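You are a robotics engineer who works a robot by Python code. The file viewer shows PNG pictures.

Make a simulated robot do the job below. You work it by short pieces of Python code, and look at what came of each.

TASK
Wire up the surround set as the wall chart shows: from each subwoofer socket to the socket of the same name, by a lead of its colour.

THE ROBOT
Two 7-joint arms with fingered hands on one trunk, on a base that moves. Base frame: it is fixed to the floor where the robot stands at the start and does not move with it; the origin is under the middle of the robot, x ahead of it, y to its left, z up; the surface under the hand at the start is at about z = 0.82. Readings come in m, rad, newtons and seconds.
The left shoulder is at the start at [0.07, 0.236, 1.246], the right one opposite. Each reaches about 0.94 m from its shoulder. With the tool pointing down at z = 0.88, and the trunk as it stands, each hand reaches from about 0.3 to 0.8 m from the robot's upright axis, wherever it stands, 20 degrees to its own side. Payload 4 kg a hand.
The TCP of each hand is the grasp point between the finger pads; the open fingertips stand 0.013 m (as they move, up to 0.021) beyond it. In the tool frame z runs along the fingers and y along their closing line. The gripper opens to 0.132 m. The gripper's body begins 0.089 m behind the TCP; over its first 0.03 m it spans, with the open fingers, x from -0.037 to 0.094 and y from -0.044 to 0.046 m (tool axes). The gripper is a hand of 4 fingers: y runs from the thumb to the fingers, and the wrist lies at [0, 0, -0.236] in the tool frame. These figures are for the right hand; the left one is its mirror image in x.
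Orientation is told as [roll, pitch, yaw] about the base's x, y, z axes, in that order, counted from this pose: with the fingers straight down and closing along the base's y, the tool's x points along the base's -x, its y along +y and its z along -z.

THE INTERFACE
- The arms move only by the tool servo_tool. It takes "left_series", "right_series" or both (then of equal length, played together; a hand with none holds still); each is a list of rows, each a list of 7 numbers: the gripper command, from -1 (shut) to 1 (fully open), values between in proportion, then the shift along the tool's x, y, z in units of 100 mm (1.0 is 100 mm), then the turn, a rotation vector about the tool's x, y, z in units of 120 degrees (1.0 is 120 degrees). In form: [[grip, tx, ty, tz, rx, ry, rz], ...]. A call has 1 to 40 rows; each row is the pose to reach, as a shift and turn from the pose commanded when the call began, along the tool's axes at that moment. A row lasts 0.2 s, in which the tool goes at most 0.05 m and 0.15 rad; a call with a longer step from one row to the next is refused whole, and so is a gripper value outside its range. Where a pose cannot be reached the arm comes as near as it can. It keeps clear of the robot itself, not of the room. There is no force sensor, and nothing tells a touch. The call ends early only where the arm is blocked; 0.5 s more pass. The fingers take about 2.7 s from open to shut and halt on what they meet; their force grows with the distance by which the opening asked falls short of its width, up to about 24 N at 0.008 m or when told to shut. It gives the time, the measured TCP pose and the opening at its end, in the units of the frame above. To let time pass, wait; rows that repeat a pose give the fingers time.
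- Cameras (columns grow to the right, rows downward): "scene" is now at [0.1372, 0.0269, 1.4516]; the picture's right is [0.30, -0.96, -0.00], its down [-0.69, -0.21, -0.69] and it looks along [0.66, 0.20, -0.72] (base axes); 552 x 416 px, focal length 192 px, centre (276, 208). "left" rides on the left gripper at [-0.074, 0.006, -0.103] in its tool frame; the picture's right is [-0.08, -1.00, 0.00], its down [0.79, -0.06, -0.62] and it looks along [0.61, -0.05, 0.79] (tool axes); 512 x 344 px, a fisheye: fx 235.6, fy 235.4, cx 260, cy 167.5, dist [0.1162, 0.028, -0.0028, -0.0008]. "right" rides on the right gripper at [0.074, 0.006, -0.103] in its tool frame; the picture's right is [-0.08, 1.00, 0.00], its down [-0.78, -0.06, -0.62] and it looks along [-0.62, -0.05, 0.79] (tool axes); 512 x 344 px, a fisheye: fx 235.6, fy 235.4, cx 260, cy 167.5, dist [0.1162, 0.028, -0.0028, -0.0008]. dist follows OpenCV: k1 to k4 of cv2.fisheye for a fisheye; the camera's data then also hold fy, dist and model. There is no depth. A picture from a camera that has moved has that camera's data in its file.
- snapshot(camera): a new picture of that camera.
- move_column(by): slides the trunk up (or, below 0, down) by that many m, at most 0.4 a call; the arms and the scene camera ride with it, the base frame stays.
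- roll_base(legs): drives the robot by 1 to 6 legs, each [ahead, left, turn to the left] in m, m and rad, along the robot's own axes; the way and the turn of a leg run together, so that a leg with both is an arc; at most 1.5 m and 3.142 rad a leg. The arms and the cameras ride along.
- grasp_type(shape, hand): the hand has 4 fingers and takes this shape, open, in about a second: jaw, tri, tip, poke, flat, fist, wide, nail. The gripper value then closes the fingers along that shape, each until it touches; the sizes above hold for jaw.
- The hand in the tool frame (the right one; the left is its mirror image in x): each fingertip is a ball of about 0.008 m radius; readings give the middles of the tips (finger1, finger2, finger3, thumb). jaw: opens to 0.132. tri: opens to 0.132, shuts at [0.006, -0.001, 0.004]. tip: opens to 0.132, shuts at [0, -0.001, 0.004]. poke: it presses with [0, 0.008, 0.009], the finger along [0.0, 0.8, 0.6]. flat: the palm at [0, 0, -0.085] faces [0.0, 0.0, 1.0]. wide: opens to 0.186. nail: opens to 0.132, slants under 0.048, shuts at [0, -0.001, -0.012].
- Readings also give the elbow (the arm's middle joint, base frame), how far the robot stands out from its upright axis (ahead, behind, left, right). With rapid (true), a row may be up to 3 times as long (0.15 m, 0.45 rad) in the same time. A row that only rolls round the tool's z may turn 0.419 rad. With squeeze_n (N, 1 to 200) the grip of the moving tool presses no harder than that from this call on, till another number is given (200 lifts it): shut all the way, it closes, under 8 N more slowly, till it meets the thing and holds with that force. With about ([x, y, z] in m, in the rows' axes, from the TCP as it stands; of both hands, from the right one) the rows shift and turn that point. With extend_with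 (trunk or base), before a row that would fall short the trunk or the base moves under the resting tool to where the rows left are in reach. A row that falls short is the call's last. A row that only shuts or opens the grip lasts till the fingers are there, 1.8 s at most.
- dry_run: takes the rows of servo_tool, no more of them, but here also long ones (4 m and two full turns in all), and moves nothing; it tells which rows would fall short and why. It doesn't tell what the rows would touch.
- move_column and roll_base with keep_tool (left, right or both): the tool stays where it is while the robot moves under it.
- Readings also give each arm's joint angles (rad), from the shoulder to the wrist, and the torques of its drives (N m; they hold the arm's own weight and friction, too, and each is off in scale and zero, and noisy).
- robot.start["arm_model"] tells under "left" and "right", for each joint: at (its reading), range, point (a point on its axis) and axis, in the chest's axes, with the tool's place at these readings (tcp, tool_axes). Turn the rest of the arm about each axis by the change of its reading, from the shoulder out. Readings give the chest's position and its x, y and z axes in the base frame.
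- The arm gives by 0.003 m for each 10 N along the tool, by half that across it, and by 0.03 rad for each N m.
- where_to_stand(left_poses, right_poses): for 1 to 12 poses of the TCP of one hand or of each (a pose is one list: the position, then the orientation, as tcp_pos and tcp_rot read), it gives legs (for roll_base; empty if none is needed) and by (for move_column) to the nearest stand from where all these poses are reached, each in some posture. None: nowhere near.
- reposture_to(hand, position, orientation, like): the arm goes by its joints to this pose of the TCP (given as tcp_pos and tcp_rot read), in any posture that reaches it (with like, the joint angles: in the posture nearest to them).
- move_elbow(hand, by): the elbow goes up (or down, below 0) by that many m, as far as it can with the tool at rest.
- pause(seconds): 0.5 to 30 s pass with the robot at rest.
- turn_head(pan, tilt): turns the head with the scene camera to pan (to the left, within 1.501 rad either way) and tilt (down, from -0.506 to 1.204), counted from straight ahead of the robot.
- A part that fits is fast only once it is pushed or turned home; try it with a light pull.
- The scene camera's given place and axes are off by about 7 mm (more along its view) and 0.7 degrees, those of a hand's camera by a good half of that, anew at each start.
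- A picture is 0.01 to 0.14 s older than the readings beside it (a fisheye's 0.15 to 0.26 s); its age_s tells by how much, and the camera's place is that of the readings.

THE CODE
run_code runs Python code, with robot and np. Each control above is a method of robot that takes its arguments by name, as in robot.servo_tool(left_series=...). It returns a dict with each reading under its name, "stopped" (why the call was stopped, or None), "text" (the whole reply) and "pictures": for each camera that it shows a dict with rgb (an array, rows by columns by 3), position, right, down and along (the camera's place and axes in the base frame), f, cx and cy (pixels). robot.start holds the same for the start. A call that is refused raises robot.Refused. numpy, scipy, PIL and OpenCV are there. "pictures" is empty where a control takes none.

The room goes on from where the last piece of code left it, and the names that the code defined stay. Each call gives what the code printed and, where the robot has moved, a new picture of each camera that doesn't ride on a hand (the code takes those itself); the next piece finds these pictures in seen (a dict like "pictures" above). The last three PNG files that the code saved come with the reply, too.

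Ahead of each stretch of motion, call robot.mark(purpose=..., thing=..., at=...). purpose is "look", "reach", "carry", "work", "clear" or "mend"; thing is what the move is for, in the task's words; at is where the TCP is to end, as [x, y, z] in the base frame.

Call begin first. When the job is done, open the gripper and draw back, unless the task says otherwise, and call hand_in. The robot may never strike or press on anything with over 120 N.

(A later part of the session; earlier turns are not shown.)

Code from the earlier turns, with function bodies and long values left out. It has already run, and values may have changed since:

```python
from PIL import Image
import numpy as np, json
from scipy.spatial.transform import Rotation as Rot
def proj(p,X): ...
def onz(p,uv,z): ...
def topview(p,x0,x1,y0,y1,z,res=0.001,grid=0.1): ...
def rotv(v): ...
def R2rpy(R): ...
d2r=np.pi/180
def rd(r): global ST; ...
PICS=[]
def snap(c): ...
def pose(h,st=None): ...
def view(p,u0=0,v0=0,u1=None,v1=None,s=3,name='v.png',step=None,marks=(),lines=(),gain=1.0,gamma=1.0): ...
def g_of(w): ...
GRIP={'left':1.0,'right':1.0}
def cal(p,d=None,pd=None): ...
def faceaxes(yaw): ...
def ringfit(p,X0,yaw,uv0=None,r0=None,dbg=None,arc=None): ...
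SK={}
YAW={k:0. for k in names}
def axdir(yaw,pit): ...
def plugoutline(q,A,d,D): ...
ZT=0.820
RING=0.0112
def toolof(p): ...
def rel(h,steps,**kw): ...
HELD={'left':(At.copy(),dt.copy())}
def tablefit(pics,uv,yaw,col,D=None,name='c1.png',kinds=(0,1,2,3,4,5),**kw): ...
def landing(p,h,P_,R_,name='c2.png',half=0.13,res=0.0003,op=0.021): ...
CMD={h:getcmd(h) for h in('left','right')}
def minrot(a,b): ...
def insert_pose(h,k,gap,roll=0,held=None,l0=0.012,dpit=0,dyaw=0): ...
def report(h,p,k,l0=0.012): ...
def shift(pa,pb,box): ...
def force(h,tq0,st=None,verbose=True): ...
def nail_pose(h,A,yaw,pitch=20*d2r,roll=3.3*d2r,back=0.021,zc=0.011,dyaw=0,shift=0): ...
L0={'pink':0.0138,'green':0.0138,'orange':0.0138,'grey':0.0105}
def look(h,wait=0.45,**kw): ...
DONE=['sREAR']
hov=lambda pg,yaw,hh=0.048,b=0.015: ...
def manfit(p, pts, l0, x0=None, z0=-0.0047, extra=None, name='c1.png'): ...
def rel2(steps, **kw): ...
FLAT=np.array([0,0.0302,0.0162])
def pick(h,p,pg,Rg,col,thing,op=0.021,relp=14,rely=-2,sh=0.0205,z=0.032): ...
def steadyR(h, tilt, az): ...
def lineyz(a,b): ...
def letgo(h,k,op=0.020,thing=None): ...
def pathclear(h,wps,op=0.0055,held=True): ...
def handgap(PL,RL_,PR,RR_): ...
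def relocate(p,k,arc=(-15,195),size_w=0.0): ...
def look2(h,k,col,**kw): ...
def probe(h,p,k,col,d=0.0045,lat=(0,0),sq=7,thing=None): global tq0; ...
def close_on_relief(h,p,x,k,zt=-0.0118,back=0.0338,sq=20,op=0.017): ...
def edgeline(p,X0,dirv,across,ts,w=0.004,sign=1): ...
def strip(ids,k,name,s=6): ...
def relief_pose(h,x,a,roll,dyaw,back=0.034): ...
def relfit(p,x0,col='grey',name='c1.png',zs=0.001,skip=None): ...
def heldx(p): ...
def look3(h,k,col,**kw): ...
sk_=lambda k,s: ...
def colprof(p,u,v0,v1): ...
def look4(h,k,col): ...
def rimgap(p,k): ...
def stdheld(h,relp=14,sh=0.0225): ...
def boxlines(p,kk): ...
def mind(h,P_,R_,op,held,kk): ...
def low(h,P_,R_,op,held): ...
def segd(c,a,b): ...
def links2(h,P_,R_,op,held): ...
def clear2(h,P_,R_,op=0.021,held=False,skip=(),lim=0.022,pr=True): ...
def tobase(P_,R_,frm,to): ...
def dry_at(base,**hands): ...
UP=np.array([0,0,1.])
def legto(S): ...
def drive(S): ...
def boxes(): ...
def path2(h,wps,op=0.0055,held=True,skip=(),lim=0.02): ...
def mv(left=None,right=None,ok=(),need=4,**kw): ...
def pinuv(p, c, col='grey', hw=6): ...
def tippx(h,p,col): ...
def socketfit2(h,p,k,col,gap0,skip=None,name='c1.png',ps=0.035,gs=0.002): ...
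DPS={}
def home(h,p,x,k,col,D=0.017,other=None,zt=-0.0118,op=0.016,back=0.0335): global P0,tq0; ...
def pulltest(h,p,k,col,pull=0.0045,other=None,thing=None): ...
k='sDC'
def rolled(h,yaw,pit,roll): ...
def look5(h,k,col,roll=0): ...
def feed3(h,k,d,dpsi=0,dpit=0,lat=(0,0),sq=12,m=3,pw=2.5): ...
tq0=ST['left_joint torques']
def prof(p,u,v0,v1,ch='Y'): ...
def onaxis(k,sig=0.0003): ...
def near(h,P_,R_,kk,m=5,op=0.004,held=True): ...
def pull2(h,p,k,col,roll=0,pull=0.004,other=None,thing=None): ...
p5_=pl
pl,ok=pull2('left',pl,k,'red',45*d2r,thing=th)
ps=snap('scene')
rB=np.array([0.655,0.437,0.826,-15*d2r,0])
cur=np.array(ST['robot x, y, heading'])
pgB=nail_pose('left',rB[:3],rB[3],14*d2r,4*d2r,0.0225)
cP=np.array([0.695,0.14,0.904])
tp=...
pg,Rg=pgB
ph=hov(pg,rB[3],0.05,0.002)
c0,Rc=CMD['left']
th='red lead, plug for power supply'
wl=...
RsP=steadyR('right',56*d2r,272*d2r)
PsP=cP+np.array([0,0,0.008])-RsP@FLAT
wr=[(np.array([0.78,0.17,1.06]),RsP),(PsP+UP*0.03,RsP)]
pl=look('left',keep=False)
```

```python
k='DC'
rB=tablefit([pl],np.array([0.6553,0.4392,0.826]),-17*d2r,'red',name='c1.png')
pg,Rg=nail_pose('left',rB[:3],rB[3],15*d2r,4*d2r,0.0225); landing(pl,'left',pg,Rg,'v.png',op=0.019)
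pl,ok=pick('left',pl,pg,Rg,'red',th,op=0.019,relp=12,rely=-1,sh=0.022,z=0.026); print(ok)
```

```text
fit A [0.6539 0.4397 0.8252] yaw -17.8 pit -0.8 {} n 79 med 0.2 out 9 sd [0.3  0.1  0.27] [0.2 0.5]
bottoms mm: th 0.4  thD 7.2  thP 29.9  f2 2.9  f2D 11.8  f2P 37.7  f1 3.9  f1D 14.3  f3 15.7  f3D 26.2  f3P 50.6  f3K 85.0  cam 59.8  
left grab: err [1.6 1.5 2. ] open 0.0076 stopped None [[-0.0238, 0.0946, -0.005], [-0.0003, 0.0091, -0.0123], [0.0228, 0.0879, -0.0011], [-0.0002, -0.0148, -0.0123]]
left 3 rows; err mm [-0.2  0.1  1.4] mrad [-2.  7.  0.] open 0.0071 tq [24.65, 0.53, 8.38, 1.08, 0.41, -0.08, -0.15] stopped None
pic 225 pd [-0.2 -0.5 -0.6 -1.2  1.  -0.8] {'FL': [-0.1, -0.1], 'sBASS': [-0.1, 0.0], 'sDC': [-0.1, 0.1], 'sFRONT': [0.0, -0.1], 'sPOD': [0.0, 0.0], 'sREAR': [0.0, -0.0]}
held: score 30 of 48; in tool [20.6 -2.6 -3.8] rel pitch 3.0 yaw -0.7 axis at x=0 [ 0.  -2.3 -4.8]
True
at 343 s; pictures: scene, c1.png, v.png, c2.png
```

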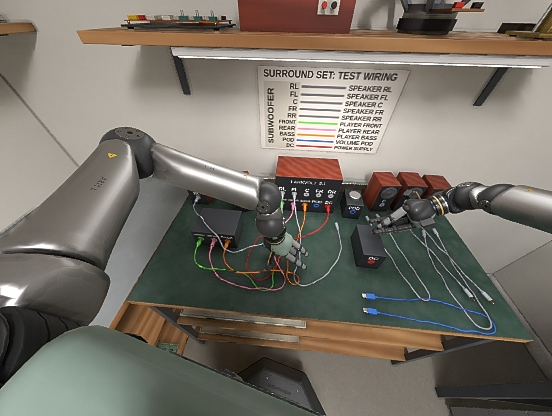

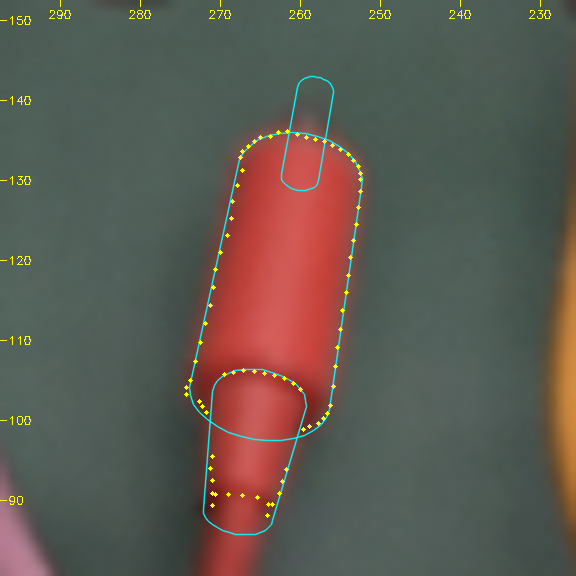

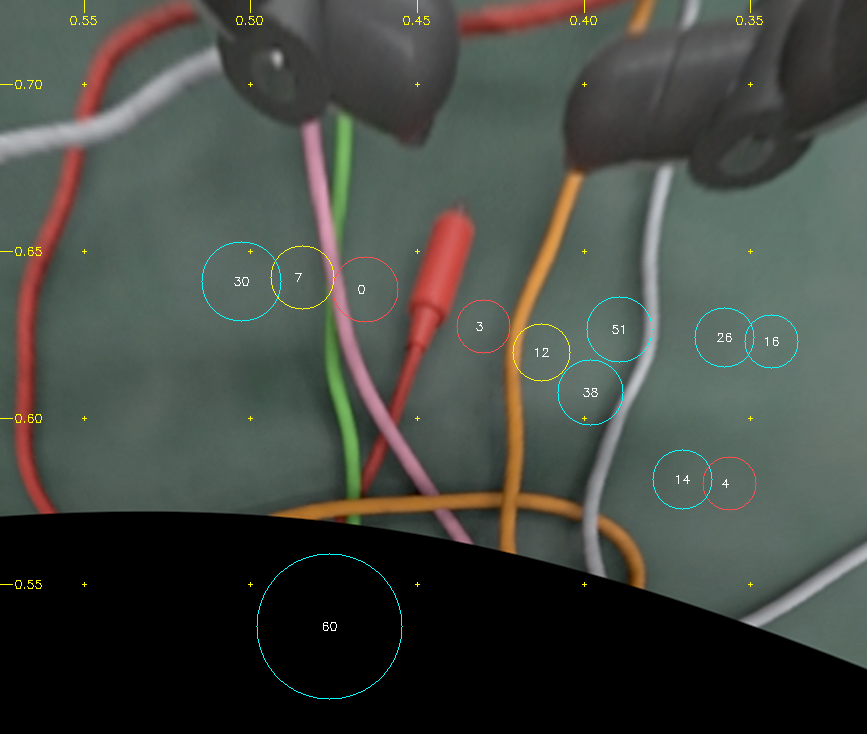

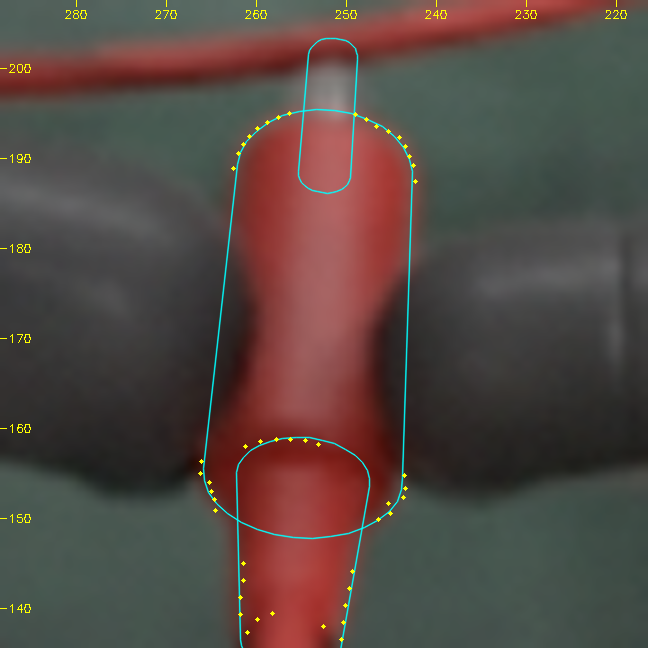

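```python
pb_=pl
ims=[view(p,230,126,278,208,10,None,gamma=0.6,gain=1.1,step=5) for p in(PICS[211],pl)]; Image.fromarray(np.concatenate(ims,1)).save('c1.png'); view(pl,s=2,name='v.png',gamma=0.8)
def width(p,v,u0=238,u1=270):
    A=p['rgb'].astype(float); s=(A[v-1:v+2,u0:u1,0]-A[v-1:v+2,u0:u1,1]).mean(0); lo,hi=np.percentile(s,8),np.percentile(s,70); t=(lo+hi)/2; i=np.where(s>t)[0]; a,b=i[0],i[-1]
    l=a-(s[a]-t)/(s[a]-s[a-1]); r=b+(s[b]-t)/(s[b]-s[b+1]); return round(u0+(l+r)/2,1),round(r-l,1)
for p in(PICS[211],pl):
    print([(v,)+width(p,v) for v in(188,185,148,144,136,130)]); print(prof(p,252,192,203)); print(prof(p,254,154,166)); print(prof(p,255,134,148))
```

```text
[(188, np.float64(251.8), np.float64(18.6)), (185, np.float64(251.8), np.float64(18.9)), (148, np.float64(254.3), np.float64(13.3)), (144, np.float64(254.5), np.float64(12.7)), (136, np.float64(254.7), np.float64(11.2)), (130, np.float64(255.2), np.float64(11.4))]
[(192, 90), (193, 89), (194, 88), (195, 81), (196, 73), (197, 69), (198, 66), (199, 64), (200, 65), (201, 66), (202, 66)]
[(154, 75), (155, 78), (156, 79), (157, 77), (158, 75), (159, 71), (160, 59), (161, 44), (162, 41), (163, 47), (164, 55), (165, 67)]
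[(134, 50), (135, 49), (136, 49), (137, 47), (138, 48), (139, 48), (140, 48), (141, 48), (142, 46), (143, 43), (144, 43), (145, 55), (146, 67), (147, 70)]
[(188, np.float64(252.1), np.float64(19.5)), (185, np.float64(252.3), np.float64(19.8)), (148, np.float64(255.3), np.float64(14.3)), (144, np.float64(255.7), np.float64(13.3)), (136, np.float64(256.4), np.float64(11.9)), (130, np.float64(257.1), np.float64(11.3))]
[(192, 96), (193, 94), (194, 97), (195, 111), (196, 113), (197, 106), (198, 100), (199, 93), (200, 72), (201, 48), (202, 48)]
[(154, 66), (155, 61), (156, 47), (157, 38), (158, 40), (159, 46), (160, 55), (161, 66), (162, 74), (163, 76), (164, 76), (165, 77)]
[(134, 72), (135, 70), (136, 71), (137, 70), (138, 70), (139, 69), (140, 68), (141, 69), (142, 71), (143, 75), (144, 78), (145, 77), (146, 76), (147, 75)]
at 343 s; pictures: c1.png, v.png
```

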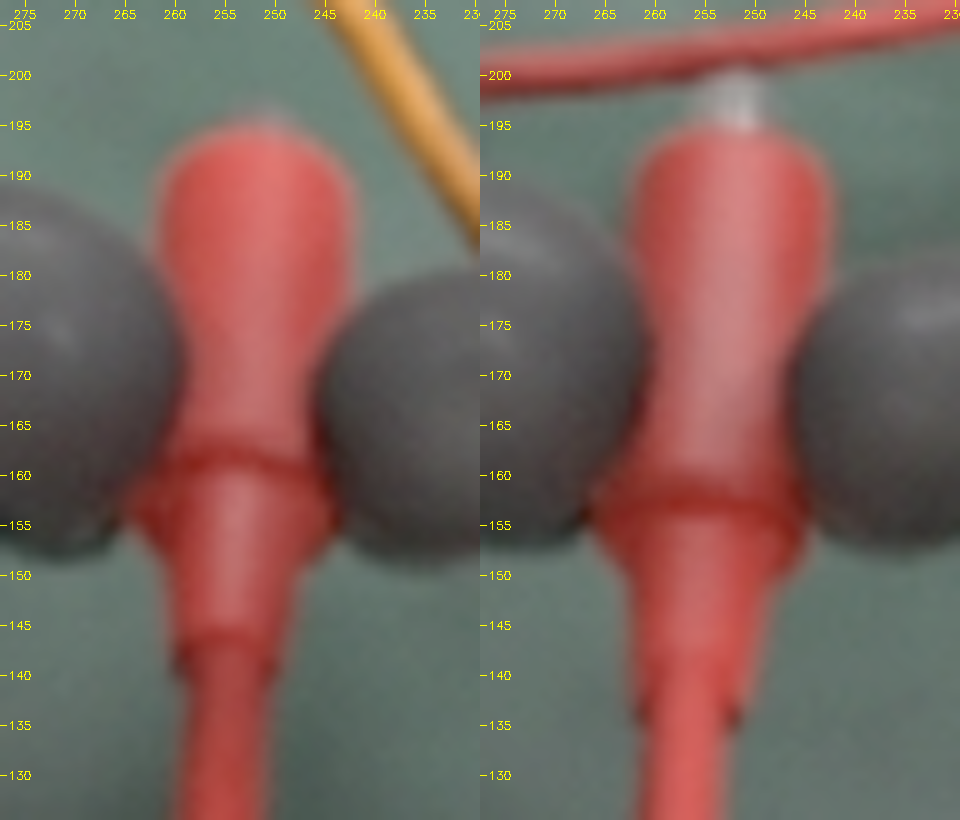

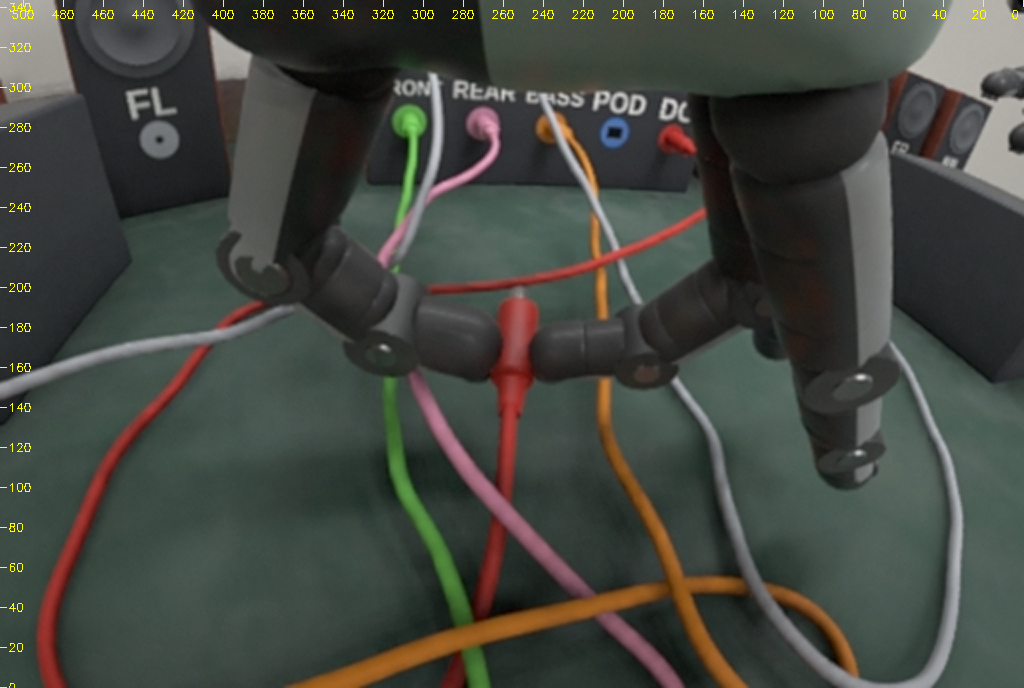

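```python
x=manfit(pl,{'front':(252.0,194.6),'rel':(255.0,156.3),'L':(266.0,155.5),'R':(244.0,154.8)},0.008)
tp=insert_pose('left',k,0.011,20*d2r,l0=L0['red']); print(tp[0],R2rpy(tp[1])); a0=np.arctan2(HELD['left'][1][2],HELD['left'][1][0])
wl=[(np.array([0.632,0.40,0.868]),rolled('left',-38*d2r,12*d2r,6*d2r)),(np.array([0.59,0.27,0.878]),rolled('left',-42*d2r,8*d2r,12*d2r)),(np.array([0.570,0.175,0.868]),rolled('left',-18*d2r,a0+2*d2r,18*d2r)),tp]
cP=np.array([0.708,0.14,0.904]); PsP=cP+np.array([0,0,0.008])-RsP@FLAT
print(handgap(tp[0]+[0.02,0,0],tp[1],PsP,RsP)); clear2('left',tp[0]+[0.02,0,0],tp[1],0.004,True)
robot.mark(purpose='carry',thing=th,at=[float(a) for a in tp[0]])
mv(left=wl,right=[(PsP+UP*0.008,RsP)],v=0.028,w=0.12,squeeze_n=200)
tqR=ST['right_joint torques']
pl=look('left',keep=False); view(pl,s=2,name='v.png',gamma=0.8); view(pl,228,126,280,228,10,'c1.png',gamma=0.6,gain=1.1,step=5)
```

```text
res [ 0.   0.2 -0.4  0.6  0.3 -1.2 -0.1 -1.7  0.1] sd [0.4 0.4 0.5] [0.8 1.4]
in tool [19.6 -2.5 -4.5] rel pitch 0.5 yaw -0.7
[0.57816464 0.1358605  0.86056669] [0.3490101 0.0129155 3.1329593]
(np.float64(0.047), 'body-25,30,-105', 'f3')
clear DC f3DP6 9
left path {'DC': (16, 'f3DP6', [0.578, 0.136, 0.861])}
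right path {}
16 rows; every row is in reach
left
  least gap between hands 0.054
left 16 rows; err mm [-0.6  1.1  2.1] mrad [-1. -0.  2.] open 0.0032 tq [27.13, -0.08, 8.8, 1.82, 0.94, 0.02, -0.13] stopped None
right 16 rows; err mm [ 0.4 -0.8 -0.8] mrad [ 1. -1.  1.] open 0.0001 tq [22.4, -2.74, 8.59, -2.2, 0.7, 0.74, 0.24] stopped None
pic 226 no rings
at 348 s; pictures: scene, v.png, c1.png
```

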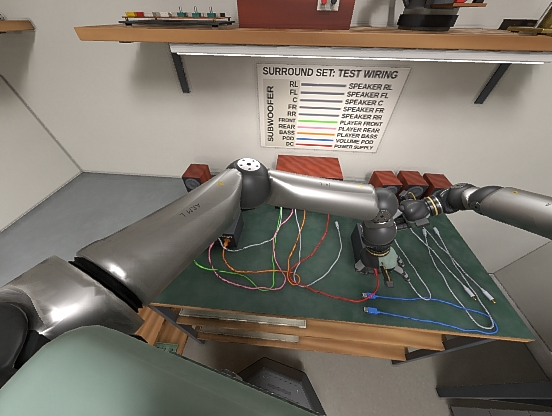

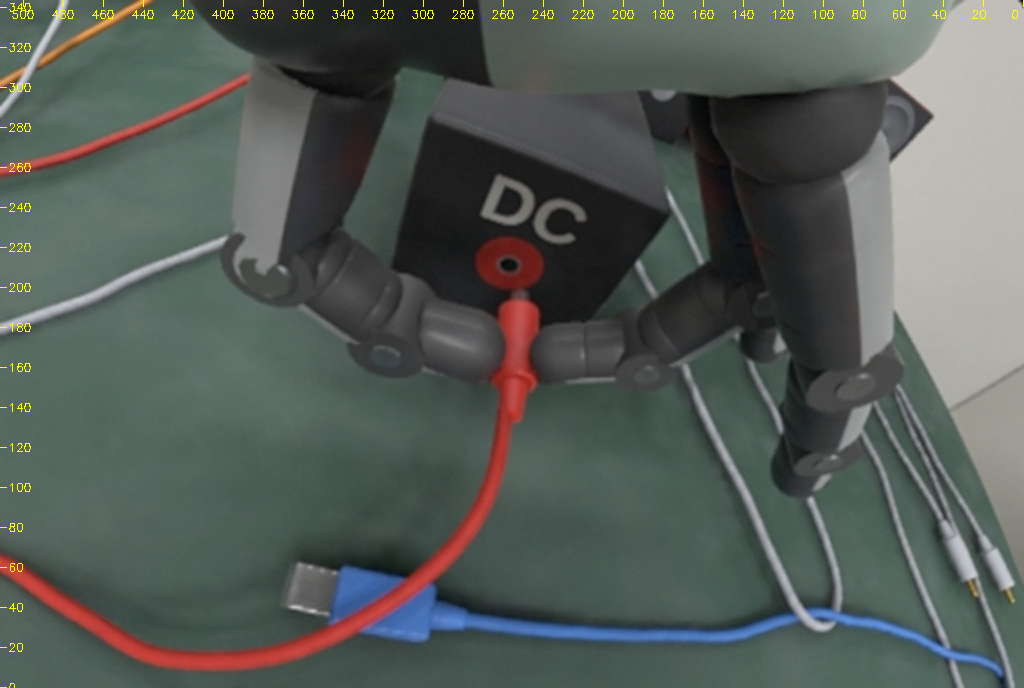

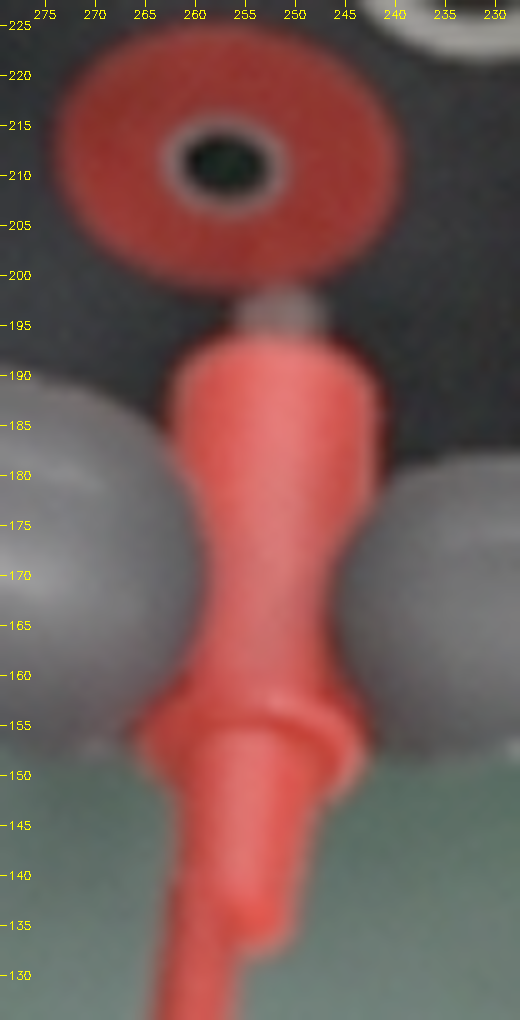

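```python
q=cal(pl); print(proj(q,SK[k]))
uv,r_,cnt,ang=ringfit(pl,SK[k],YAW[k],uv0=(257,211),arc=(-45,185)); X=onz(q,uv,SK[k][2]); print(uv,cnt,X.round(4),((X-SK[k])*1000).round(1),'dist',np.linalg.norm(X-q['position']),'by size',RING/ang)
view(pl,160,175,330,305,6,'c1.png',gamma=0.6,gain=1.3,step=10,lines=boxlines(pl,'DC'))
print(prof(pl,252,190,202,'G')); print(prof(pl,255,150,162)); print([(v,)+width(pl,v) for v in(188,185,154,153)])
```

```text
[[250.02592951 207.1891504 ]]
[256.78518988 211.33800073] 56 [0.6186 0.1445 0.8642] [1.9 4.9 0. ] dist 0.15738319611604976 by size 0.15728837284837868
[(190, 60), (191, 62), (192, 61), (193, 58), (194, 51), (195, 49), (196, 49), (197, 47), (198, 37), (199, 27), (200, 21), (201, 20)]
[(150, 91), (151, 90), (152, 89), (153, 88), (154, 80), (155, 64), (156, 67), (157, 73), (158, 77), (159, 76), (160, 76), (161, 79)]
[(188, np.float64(251.8), np.float64(18.9)), (185, np.float64(251.9), np.float64(19.5)), (154, np.float64(254.1), np.float64(21.6)), (153, np.float64(254.0), np.float64(21.5))]
at 348 s; pictures: c1.png
```

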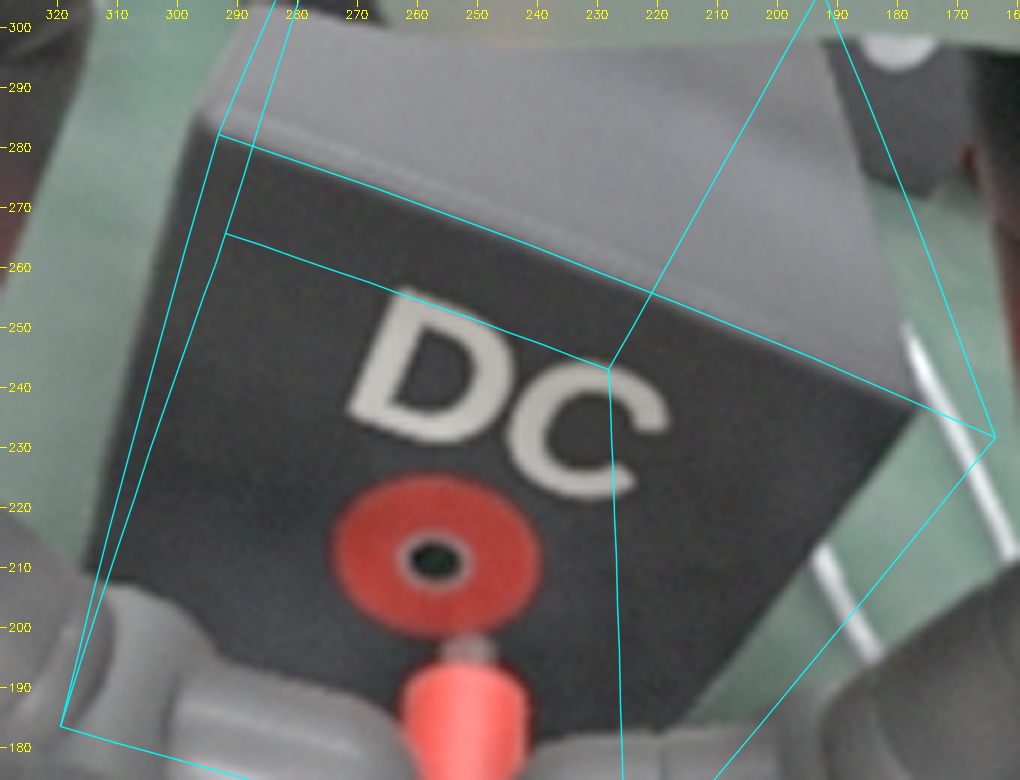

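```python
a,b=onz(q,(293,283.2),0.9025),onz(q,(180,237.3),0.9025); print(a.round(4),b.round(4),np.arctan2(b[0]-a[0],a[1]-b[1])/d2r)
SK['_0DC']=SK['DC'].copy(); SK[k]=X.copy(); YAW[k]=-2.3*d2r; YAW['_0DC']=0
n,e1,e2=faceaxes(YAW[k]); ts=np.linspace(-0.03,0.03,9); e=edgeline(pl,SK[k]+e2*0.039,e1,e2,ts,0.004,1); print(e.round(2),np.polyfit(ts*1000,e,1))
x=manfit(pl,{'front':(251.8,193.6),'rel':(254.3,154.6),'L':(265.6,153.8),'R':(242.9,152.9),'tip':(251.3,195.6)},0.008); HK=HELD['left']; report('left',pl,k,0.008)
view(pl,228,126,280,228,10,'c1.png',gamma=0.6,gain=1.1,step=5,lines=plugoutline(cal(pl),x[:3],axdir(x[3],x[4]),DPS['red']))
```

```text
[0.6214 0.1799 0.9025] [0.6184 0.1102 0.9025] -2.462750089975814
[ 0.27  0.27  0.11  0.05 -0.05  0.12 -0.14 -0.16 -0.34] [-0.00919013  0.01420987]
res [-0.2 -0.5 -0.4  0.7 -0.4 -1.2  0.6 -1.5  0.3  0.4 -0.1] sd [0.4 0.3 0.4] [0.6 0.8]
in tool [18.5 -2.2 -4.5] rel pitch 0.8 yaw -1.0
tip - socket mm: depth -14.8 left -4.4 up 2.0 | axis yaw 2.6 pitch -0.3
at 348 s; pictures: c1.png
```

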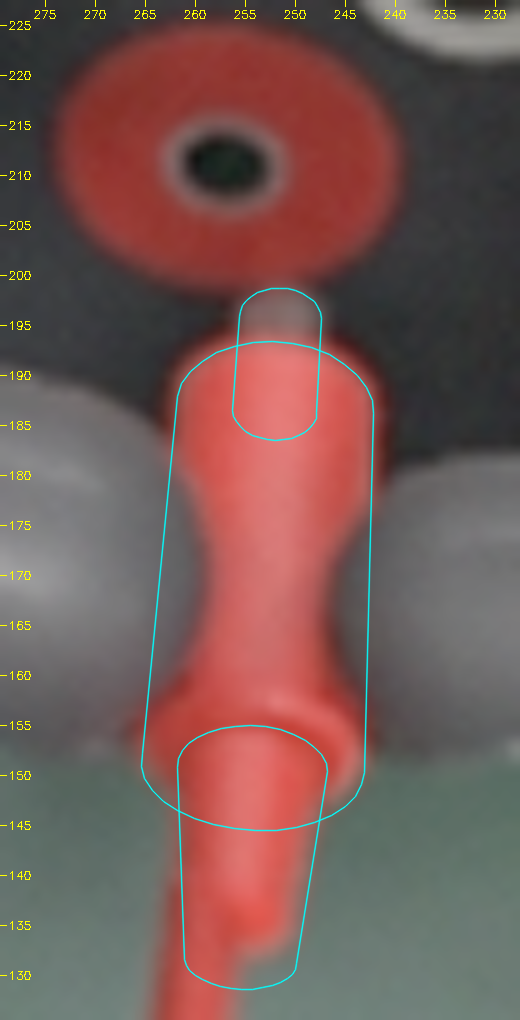

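```python
YAW[k]=-2.6*d2r; n,e1,e2=faceaxes(YAW[k])
def nudgevec(h,p,k,col,gap,dz=0,dy=0,level=1.0,dpit=0,dyaw=0,kf=1.0):
    P_,R_=toolof(p); At,dt=HELD[h]; n,e1,e2=faceaxes(YAW[k]); tip=P_+R_@(At+L0[col]*dt); d=R_@dt
    rv=Rot.from_matrix(minrot(d,axdir(YAW[k]+dyaw,dpit))).as_rotvec()*level
    off=P_-CMD[h][0]; off=off-(off@n)*n
    goal=SK[k]-n*gap+e2*dz+e1*dy; sh=goal-P_-rotv(rv)@(tip-P_)+(1-kf)*off
    print('nudge',(sh*1000).round(1),(rv/d2r).round(1)); return sh,rv
sh,rv=nudgevec('left',pl,k,'red',0.002,kf=0.6)
robot.mark(purpose='work',thing=th,at=[float(a) for a in CMD['left'][0]+sh])
dR=np.array([-0.004,-0.005,-0.027])
rel2({'left':[(-1,sh*f,rv*f) for f in(0.25,0.6,0.88,1)],'right':[(GRIP['right'],np.array([0,0,-0.008])),(GRIP['right'],np.array([-0.001,-0.0015,-0.016])),(GRIP['right'],dR*0.85),(GRIP['right'],dR)]}); force('right',tqR)
p0_=pl; pl=look5('left',k,'red',20*d2r); print(shift(p0_,pl,(246,135,262,162)))
```

```text
nudge [12.9  5.7 -1.4] [-0.  -0.3 -2.9]
left 4 rows; err mm [-0.4  1.3  1.1] open 0.0031 stopped None
right 4 rows; err mm [ 3.6  0.2 14.4] open 0.0001 stopped None
force on world N [ -2.    1.2 -30. ] res [ 0.03 -0.23 -1.23 -0.14  0.18  0.01 -0.07]
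pic 227 ring [250.  197.5] n 56 others [] pd [ 0.4  0.3  0.3  0.1 -0.3  0.2] dist 147.0 by size 148.0
tip - socket mm: depth -1.6 left 0.8 up -0.3 | axis yaw -0.0 pitch -0.2
(array([-0.35, -0.69]), 0.938)
at 350 s; pictures: scene, c2.png
```

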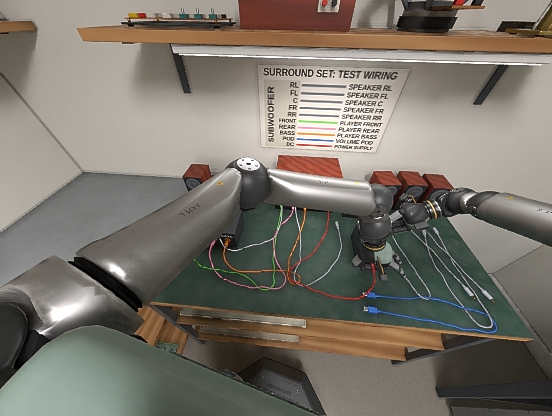

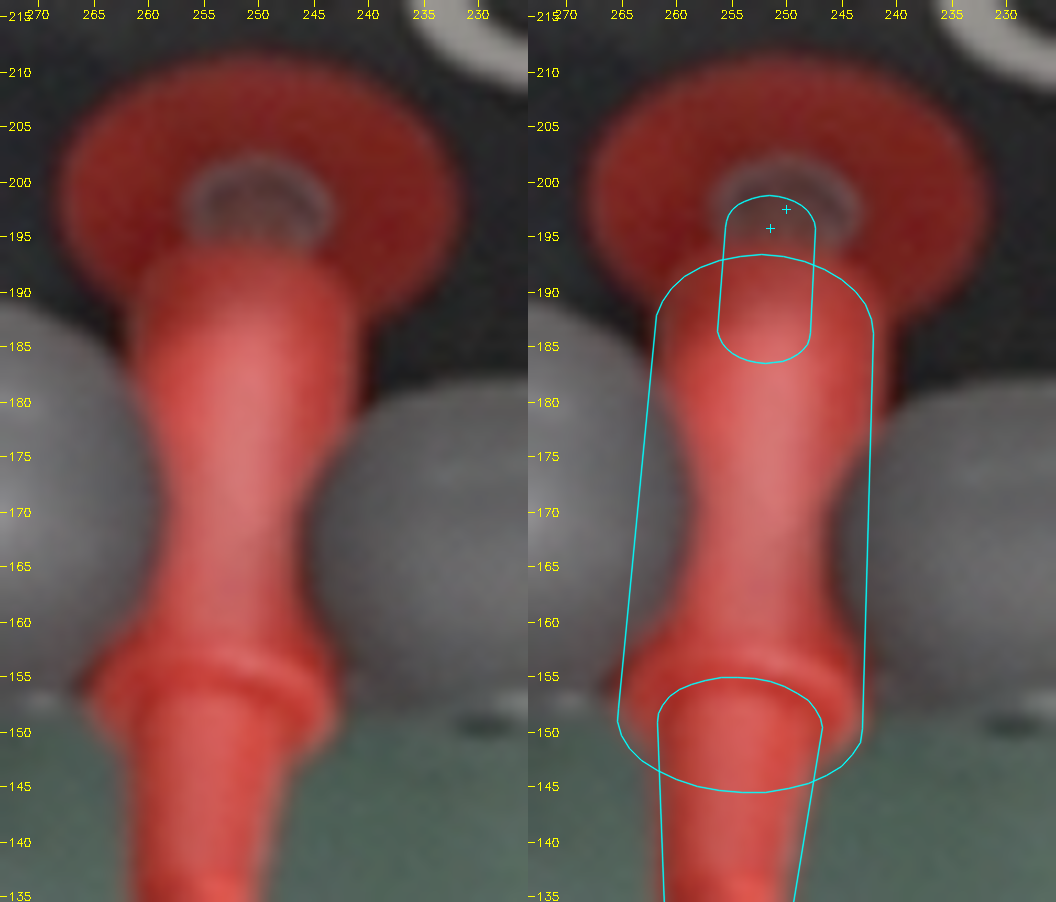

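```python
tq0=ST['left_joint torques']; P0=toolof(pl)[0]; p1_=pl
robot.mark(purpose='work',thing=th,at=[float(a) for a in CMD['left'][0]+n*0.0096])
feed3('left',k,0.0055,lat=(-0.0005,0.0001),sq=200); force('left',tq0)
pl=look5('left',k,'red',20*d2r); print('travel',((toolof(pl)[0]-P0)*1000).round(1),shift(p1_,pl,(246,135,262,162)))
```

```text
left 3 rows; err mm [-2.4 -0.3  1.9] mrad [2. 4. 1.] open 0.0031 tq [31.38, 2.79, 8.4, -3.68, 1.32, -1.6, -0.22] stopped None
force on world N [5.  0.1 1. ] res [ 0.36 -0.11 -0.26 -1.34  0.01  0.12 -0.05]
pic 228 ring [250.6 194.5] n 59 others [] pd [ 0.1  1.  -0.3  0.6  0.1  0.6] dist 145.6 by size 145.8
tip - socket mm: depth 0.7 left 0.7 up 0.1 | axis yaw -0.0 pitch -0.3
travel [ 2.3 -0.2  0.5] (array([ 0.07, -0.25]), 0.985)
at 351 s; pictures: scene, c2.png
```

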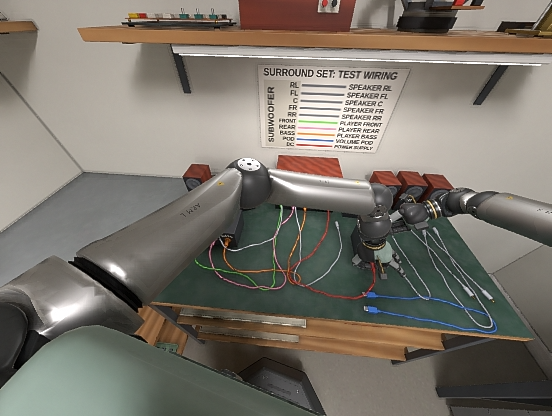

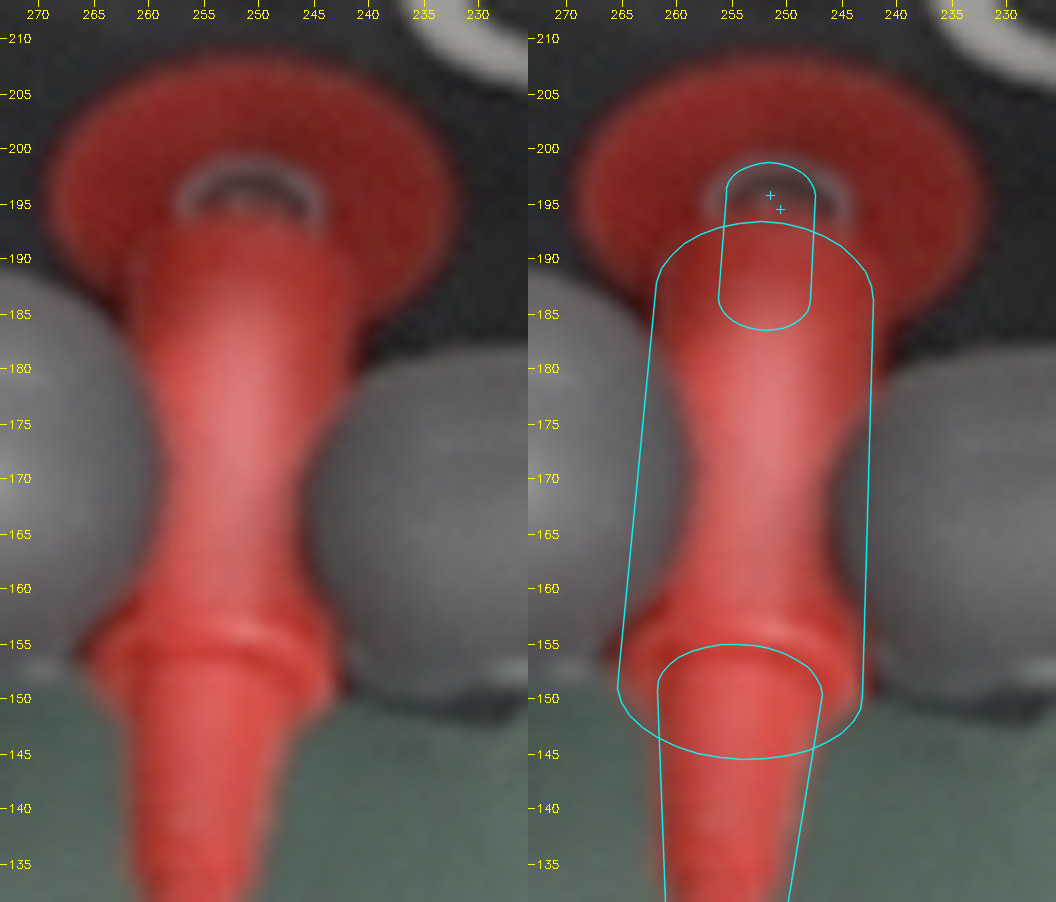

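```python
p2_=pl
rel2({'left':[(-1,-e1*0.0006+n*0.001),(-1,-e1*0.0005+n*0.0035)],'right':[(GRIP['right'],np.array([-0.001,0,0])),(GRIP['right'],np.array([-0.002,0,0]))]}); force('left',tq0); force('right',tqR)
pl=look5('left',k,'red',20*d2r); print('travel',((toolof(pl)[0]-P0)*1000).round(1),shift(p1_,pl,(246,135,262,162)))
```

```text
left 2 rows; err mm [-3.5  1.2  0.5] open 0.0029 stopped None
right 2 rows; err mm [ 5.4  0.2 14.4] open 0.0001 stopped None
force on world N [4.9 0.3 0.1] res [ 0.67 -0.61 -0.37 -1.6   0.01  0.13 -0.02]
force on world N [ -4.9   0.6 -29.5] res [ 1.02  0.49 -1.26  0.65  0.16 -0.03  0.01]
pic 229 ring [251.9 190.2] n 59 others [] pd [ 0.6  0.7  0.3  0.3 -0.5  0.5] dist 141.6 by size 142.7
tip - socket mm: depth 5.4 left -0.2 up -0.6 | axis yaw -0.1 pitch -0.3
travel [ 6.9 -1.3 -0.2] (array([ 0.62, -0.81]), 0.803)
at 352 s; pictures: scene, c2.png
```

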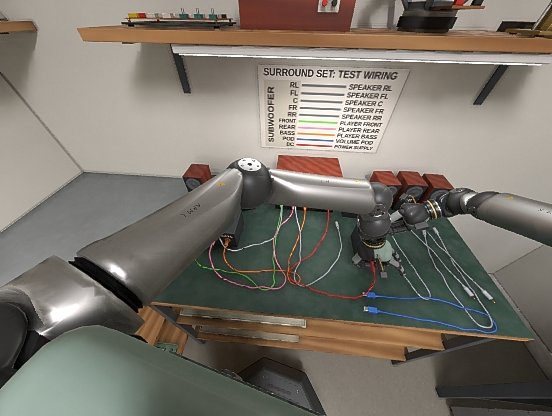

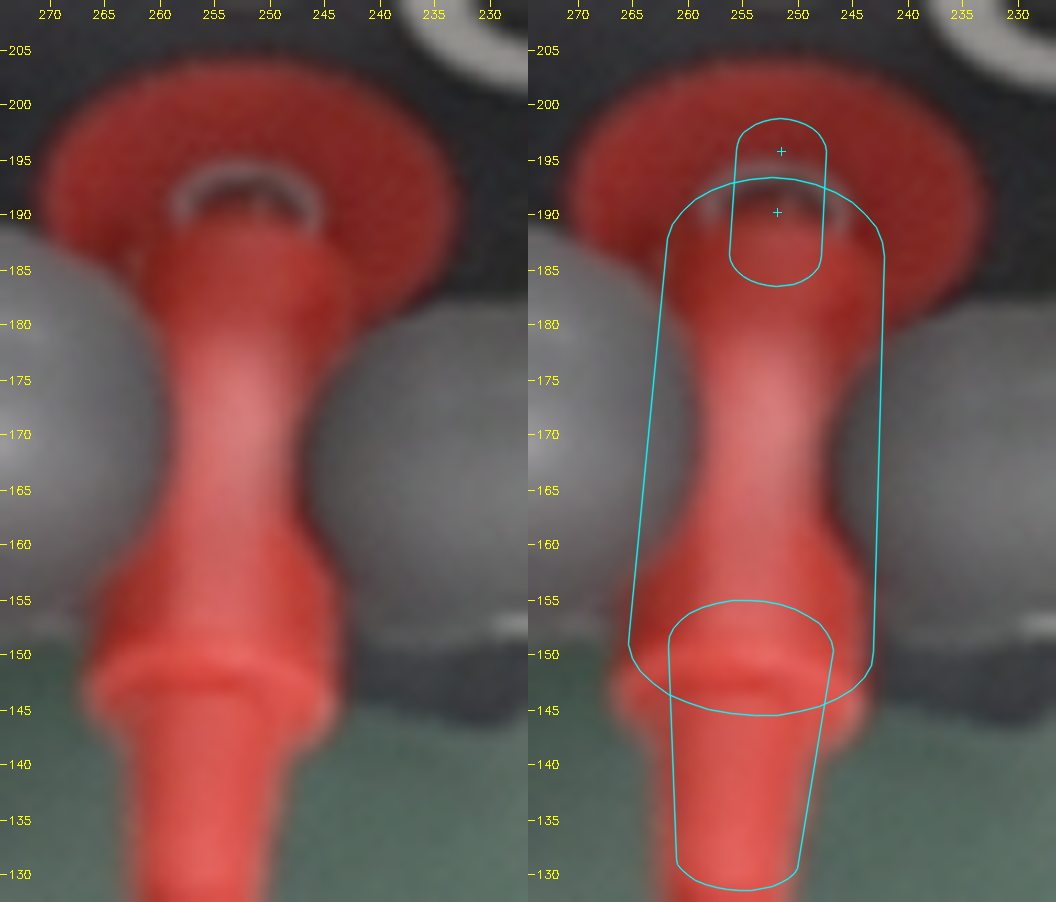

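```python
p3_=pl; robot.mark(purpose='work',thing=th,at=[float(a) for a in pose('left')[0]-n*0.02])
rel('left',[(-1,-n*0.002),(-1,-n*0.003)],squeeze_n=1.5)
pl=look5('left',k,'red',20*d2r); P3=toolof(pl)[0]; print('travel',((P3-toolof(p3_)[0])*1000).round(1),shift(p3_,pl,(246,132,264,156)),ST['left_fingertips'])
```

```text
left 2 rows; err mm [1.1 0.7 1.4] mrad [-1.  4. -0.] open 0.0035 tq [29.03, 1.54, 7.84, -0.03, 0.84, -0.61, -0.1] stopped None
pic 230 ring [251.9 189.2] n 59 others [] pd [ 0.3  0.7  0.1  0.3 -0.2  0.4] dist 141.6 by size 143.0
tip - socket mm: depth 5.9 left -0.1 up -0.2 | axis yaw -0.1 pitch -0.2
travel [0.4 0.1 0.3] (array([-0.1 , -0.35]), 0.991) [[-0.023, 0.0787, 0.0031], [0.0005, 0.0094, -0.0106], [0.0233, 0.0787, 0.0025], [-0.0001, -0.0139, -0.0117]]
at 353 s; pictures: scene, c2.png
```

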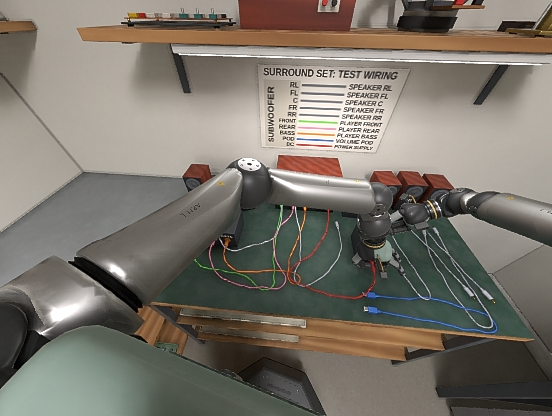

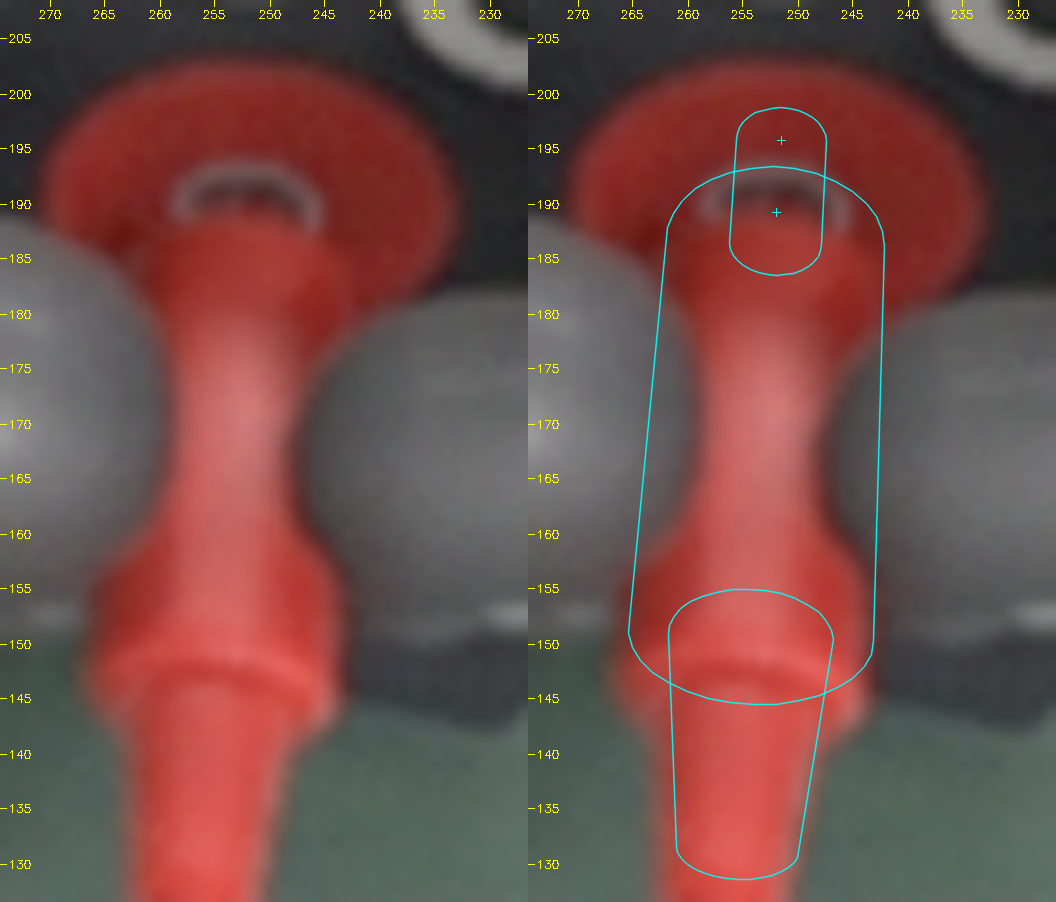

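```python
ims=[view(PICS[i],234,118,274,214,9,None,gamma=0.6,gain=1.1,step=5) for i in(227,228,229,230)]; Image.fromarray(np.concatenate(ims,1)).save('c1.png')
ims=[view(PICS[i],238,180,266,204,12,None,gamma=0.5,gain=1.4,step=5) for i in(213,214,215,218)]; ims2=[view(PICS[i],238,180,266,204,12,None,gamma=0.5,gain=1.4,step=5) for i in(227,228,229,230)]
Image.fromarray(np.concatenate([np.concatenate(ims,1),np.concatenate(ims2,1)],0)).save('c2.png')
pr=snap('right'); view(pr,s=2,name='v.png',gamma=0.8)
for i in(226,227,228,229,230): p=PICS[i]; print(i,p['st']['left_opening'],p['st']['left_fingertips'][1],p['st']['left_fingertips'][3],[(v,)+width(p,v) for v in(147,146,140,134)])
```

```text
226 0.0032 [0.0005, 0.0094, -0.0106] [-0.0001, -0.0139, -0.0117] [(147, np.float64(254.4), np.float64(14.6)), (146, np.float64(254.6), np.float64(14.0)), (140, np.float64(255.6), np.float64(13.0)), (134, np.float64(256.7), np.float64(12.9))]
227 0.0031 [0.0005, 0.0094, -0.0106] [-0.0001, -0.0139, -0.0117] [(147, np.float64(254.3), np.float64(14.9)), (146, np.float64(254.5), np.float64(14.3)), (140, np.float64(255.2), np.float64(13.0)), (134, np.float64(255.6), np.float64(12.1))]
228 0.0031 [0.0005, 0.0094, -0.0106] [-0.0001, -0.0139, -0.0117] [(147, np.float64(254.2), np.float64(14.9)), (146, np.float64(254.5), np.float64(14.3)), (140, np.float64(255.2), np.float64(13.0)), (134, np.float64(255.7), np.float64(12.1))]
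229 0.0029 [0.0005, 0.0094, -0.0106] [-0.0001, -0.0139, -0.0117] [(147, np.float64(255.0), np.float64(21.5)), (146, np.float64(254.9), np.float64(21.4)), (140, np.float64(255.4), np.float64(14.3)), (134, np.float64(256.1), np.float64(13.1))]
230 0.0035 [0.0005, 0.0094, -0.0106] [-0.0001, -0.0139, -0.0117] [(147, np.float64(254.7), np.float64(21.7)), (146, np.float64(254.7), np.float64(21.4)), (140, np.float64(255.3), np.float64(14.6)), (134, np.float64(256.1), np.float64(13.2))]
at 353 s; pictures: c1.png, c2.png, v.png
```

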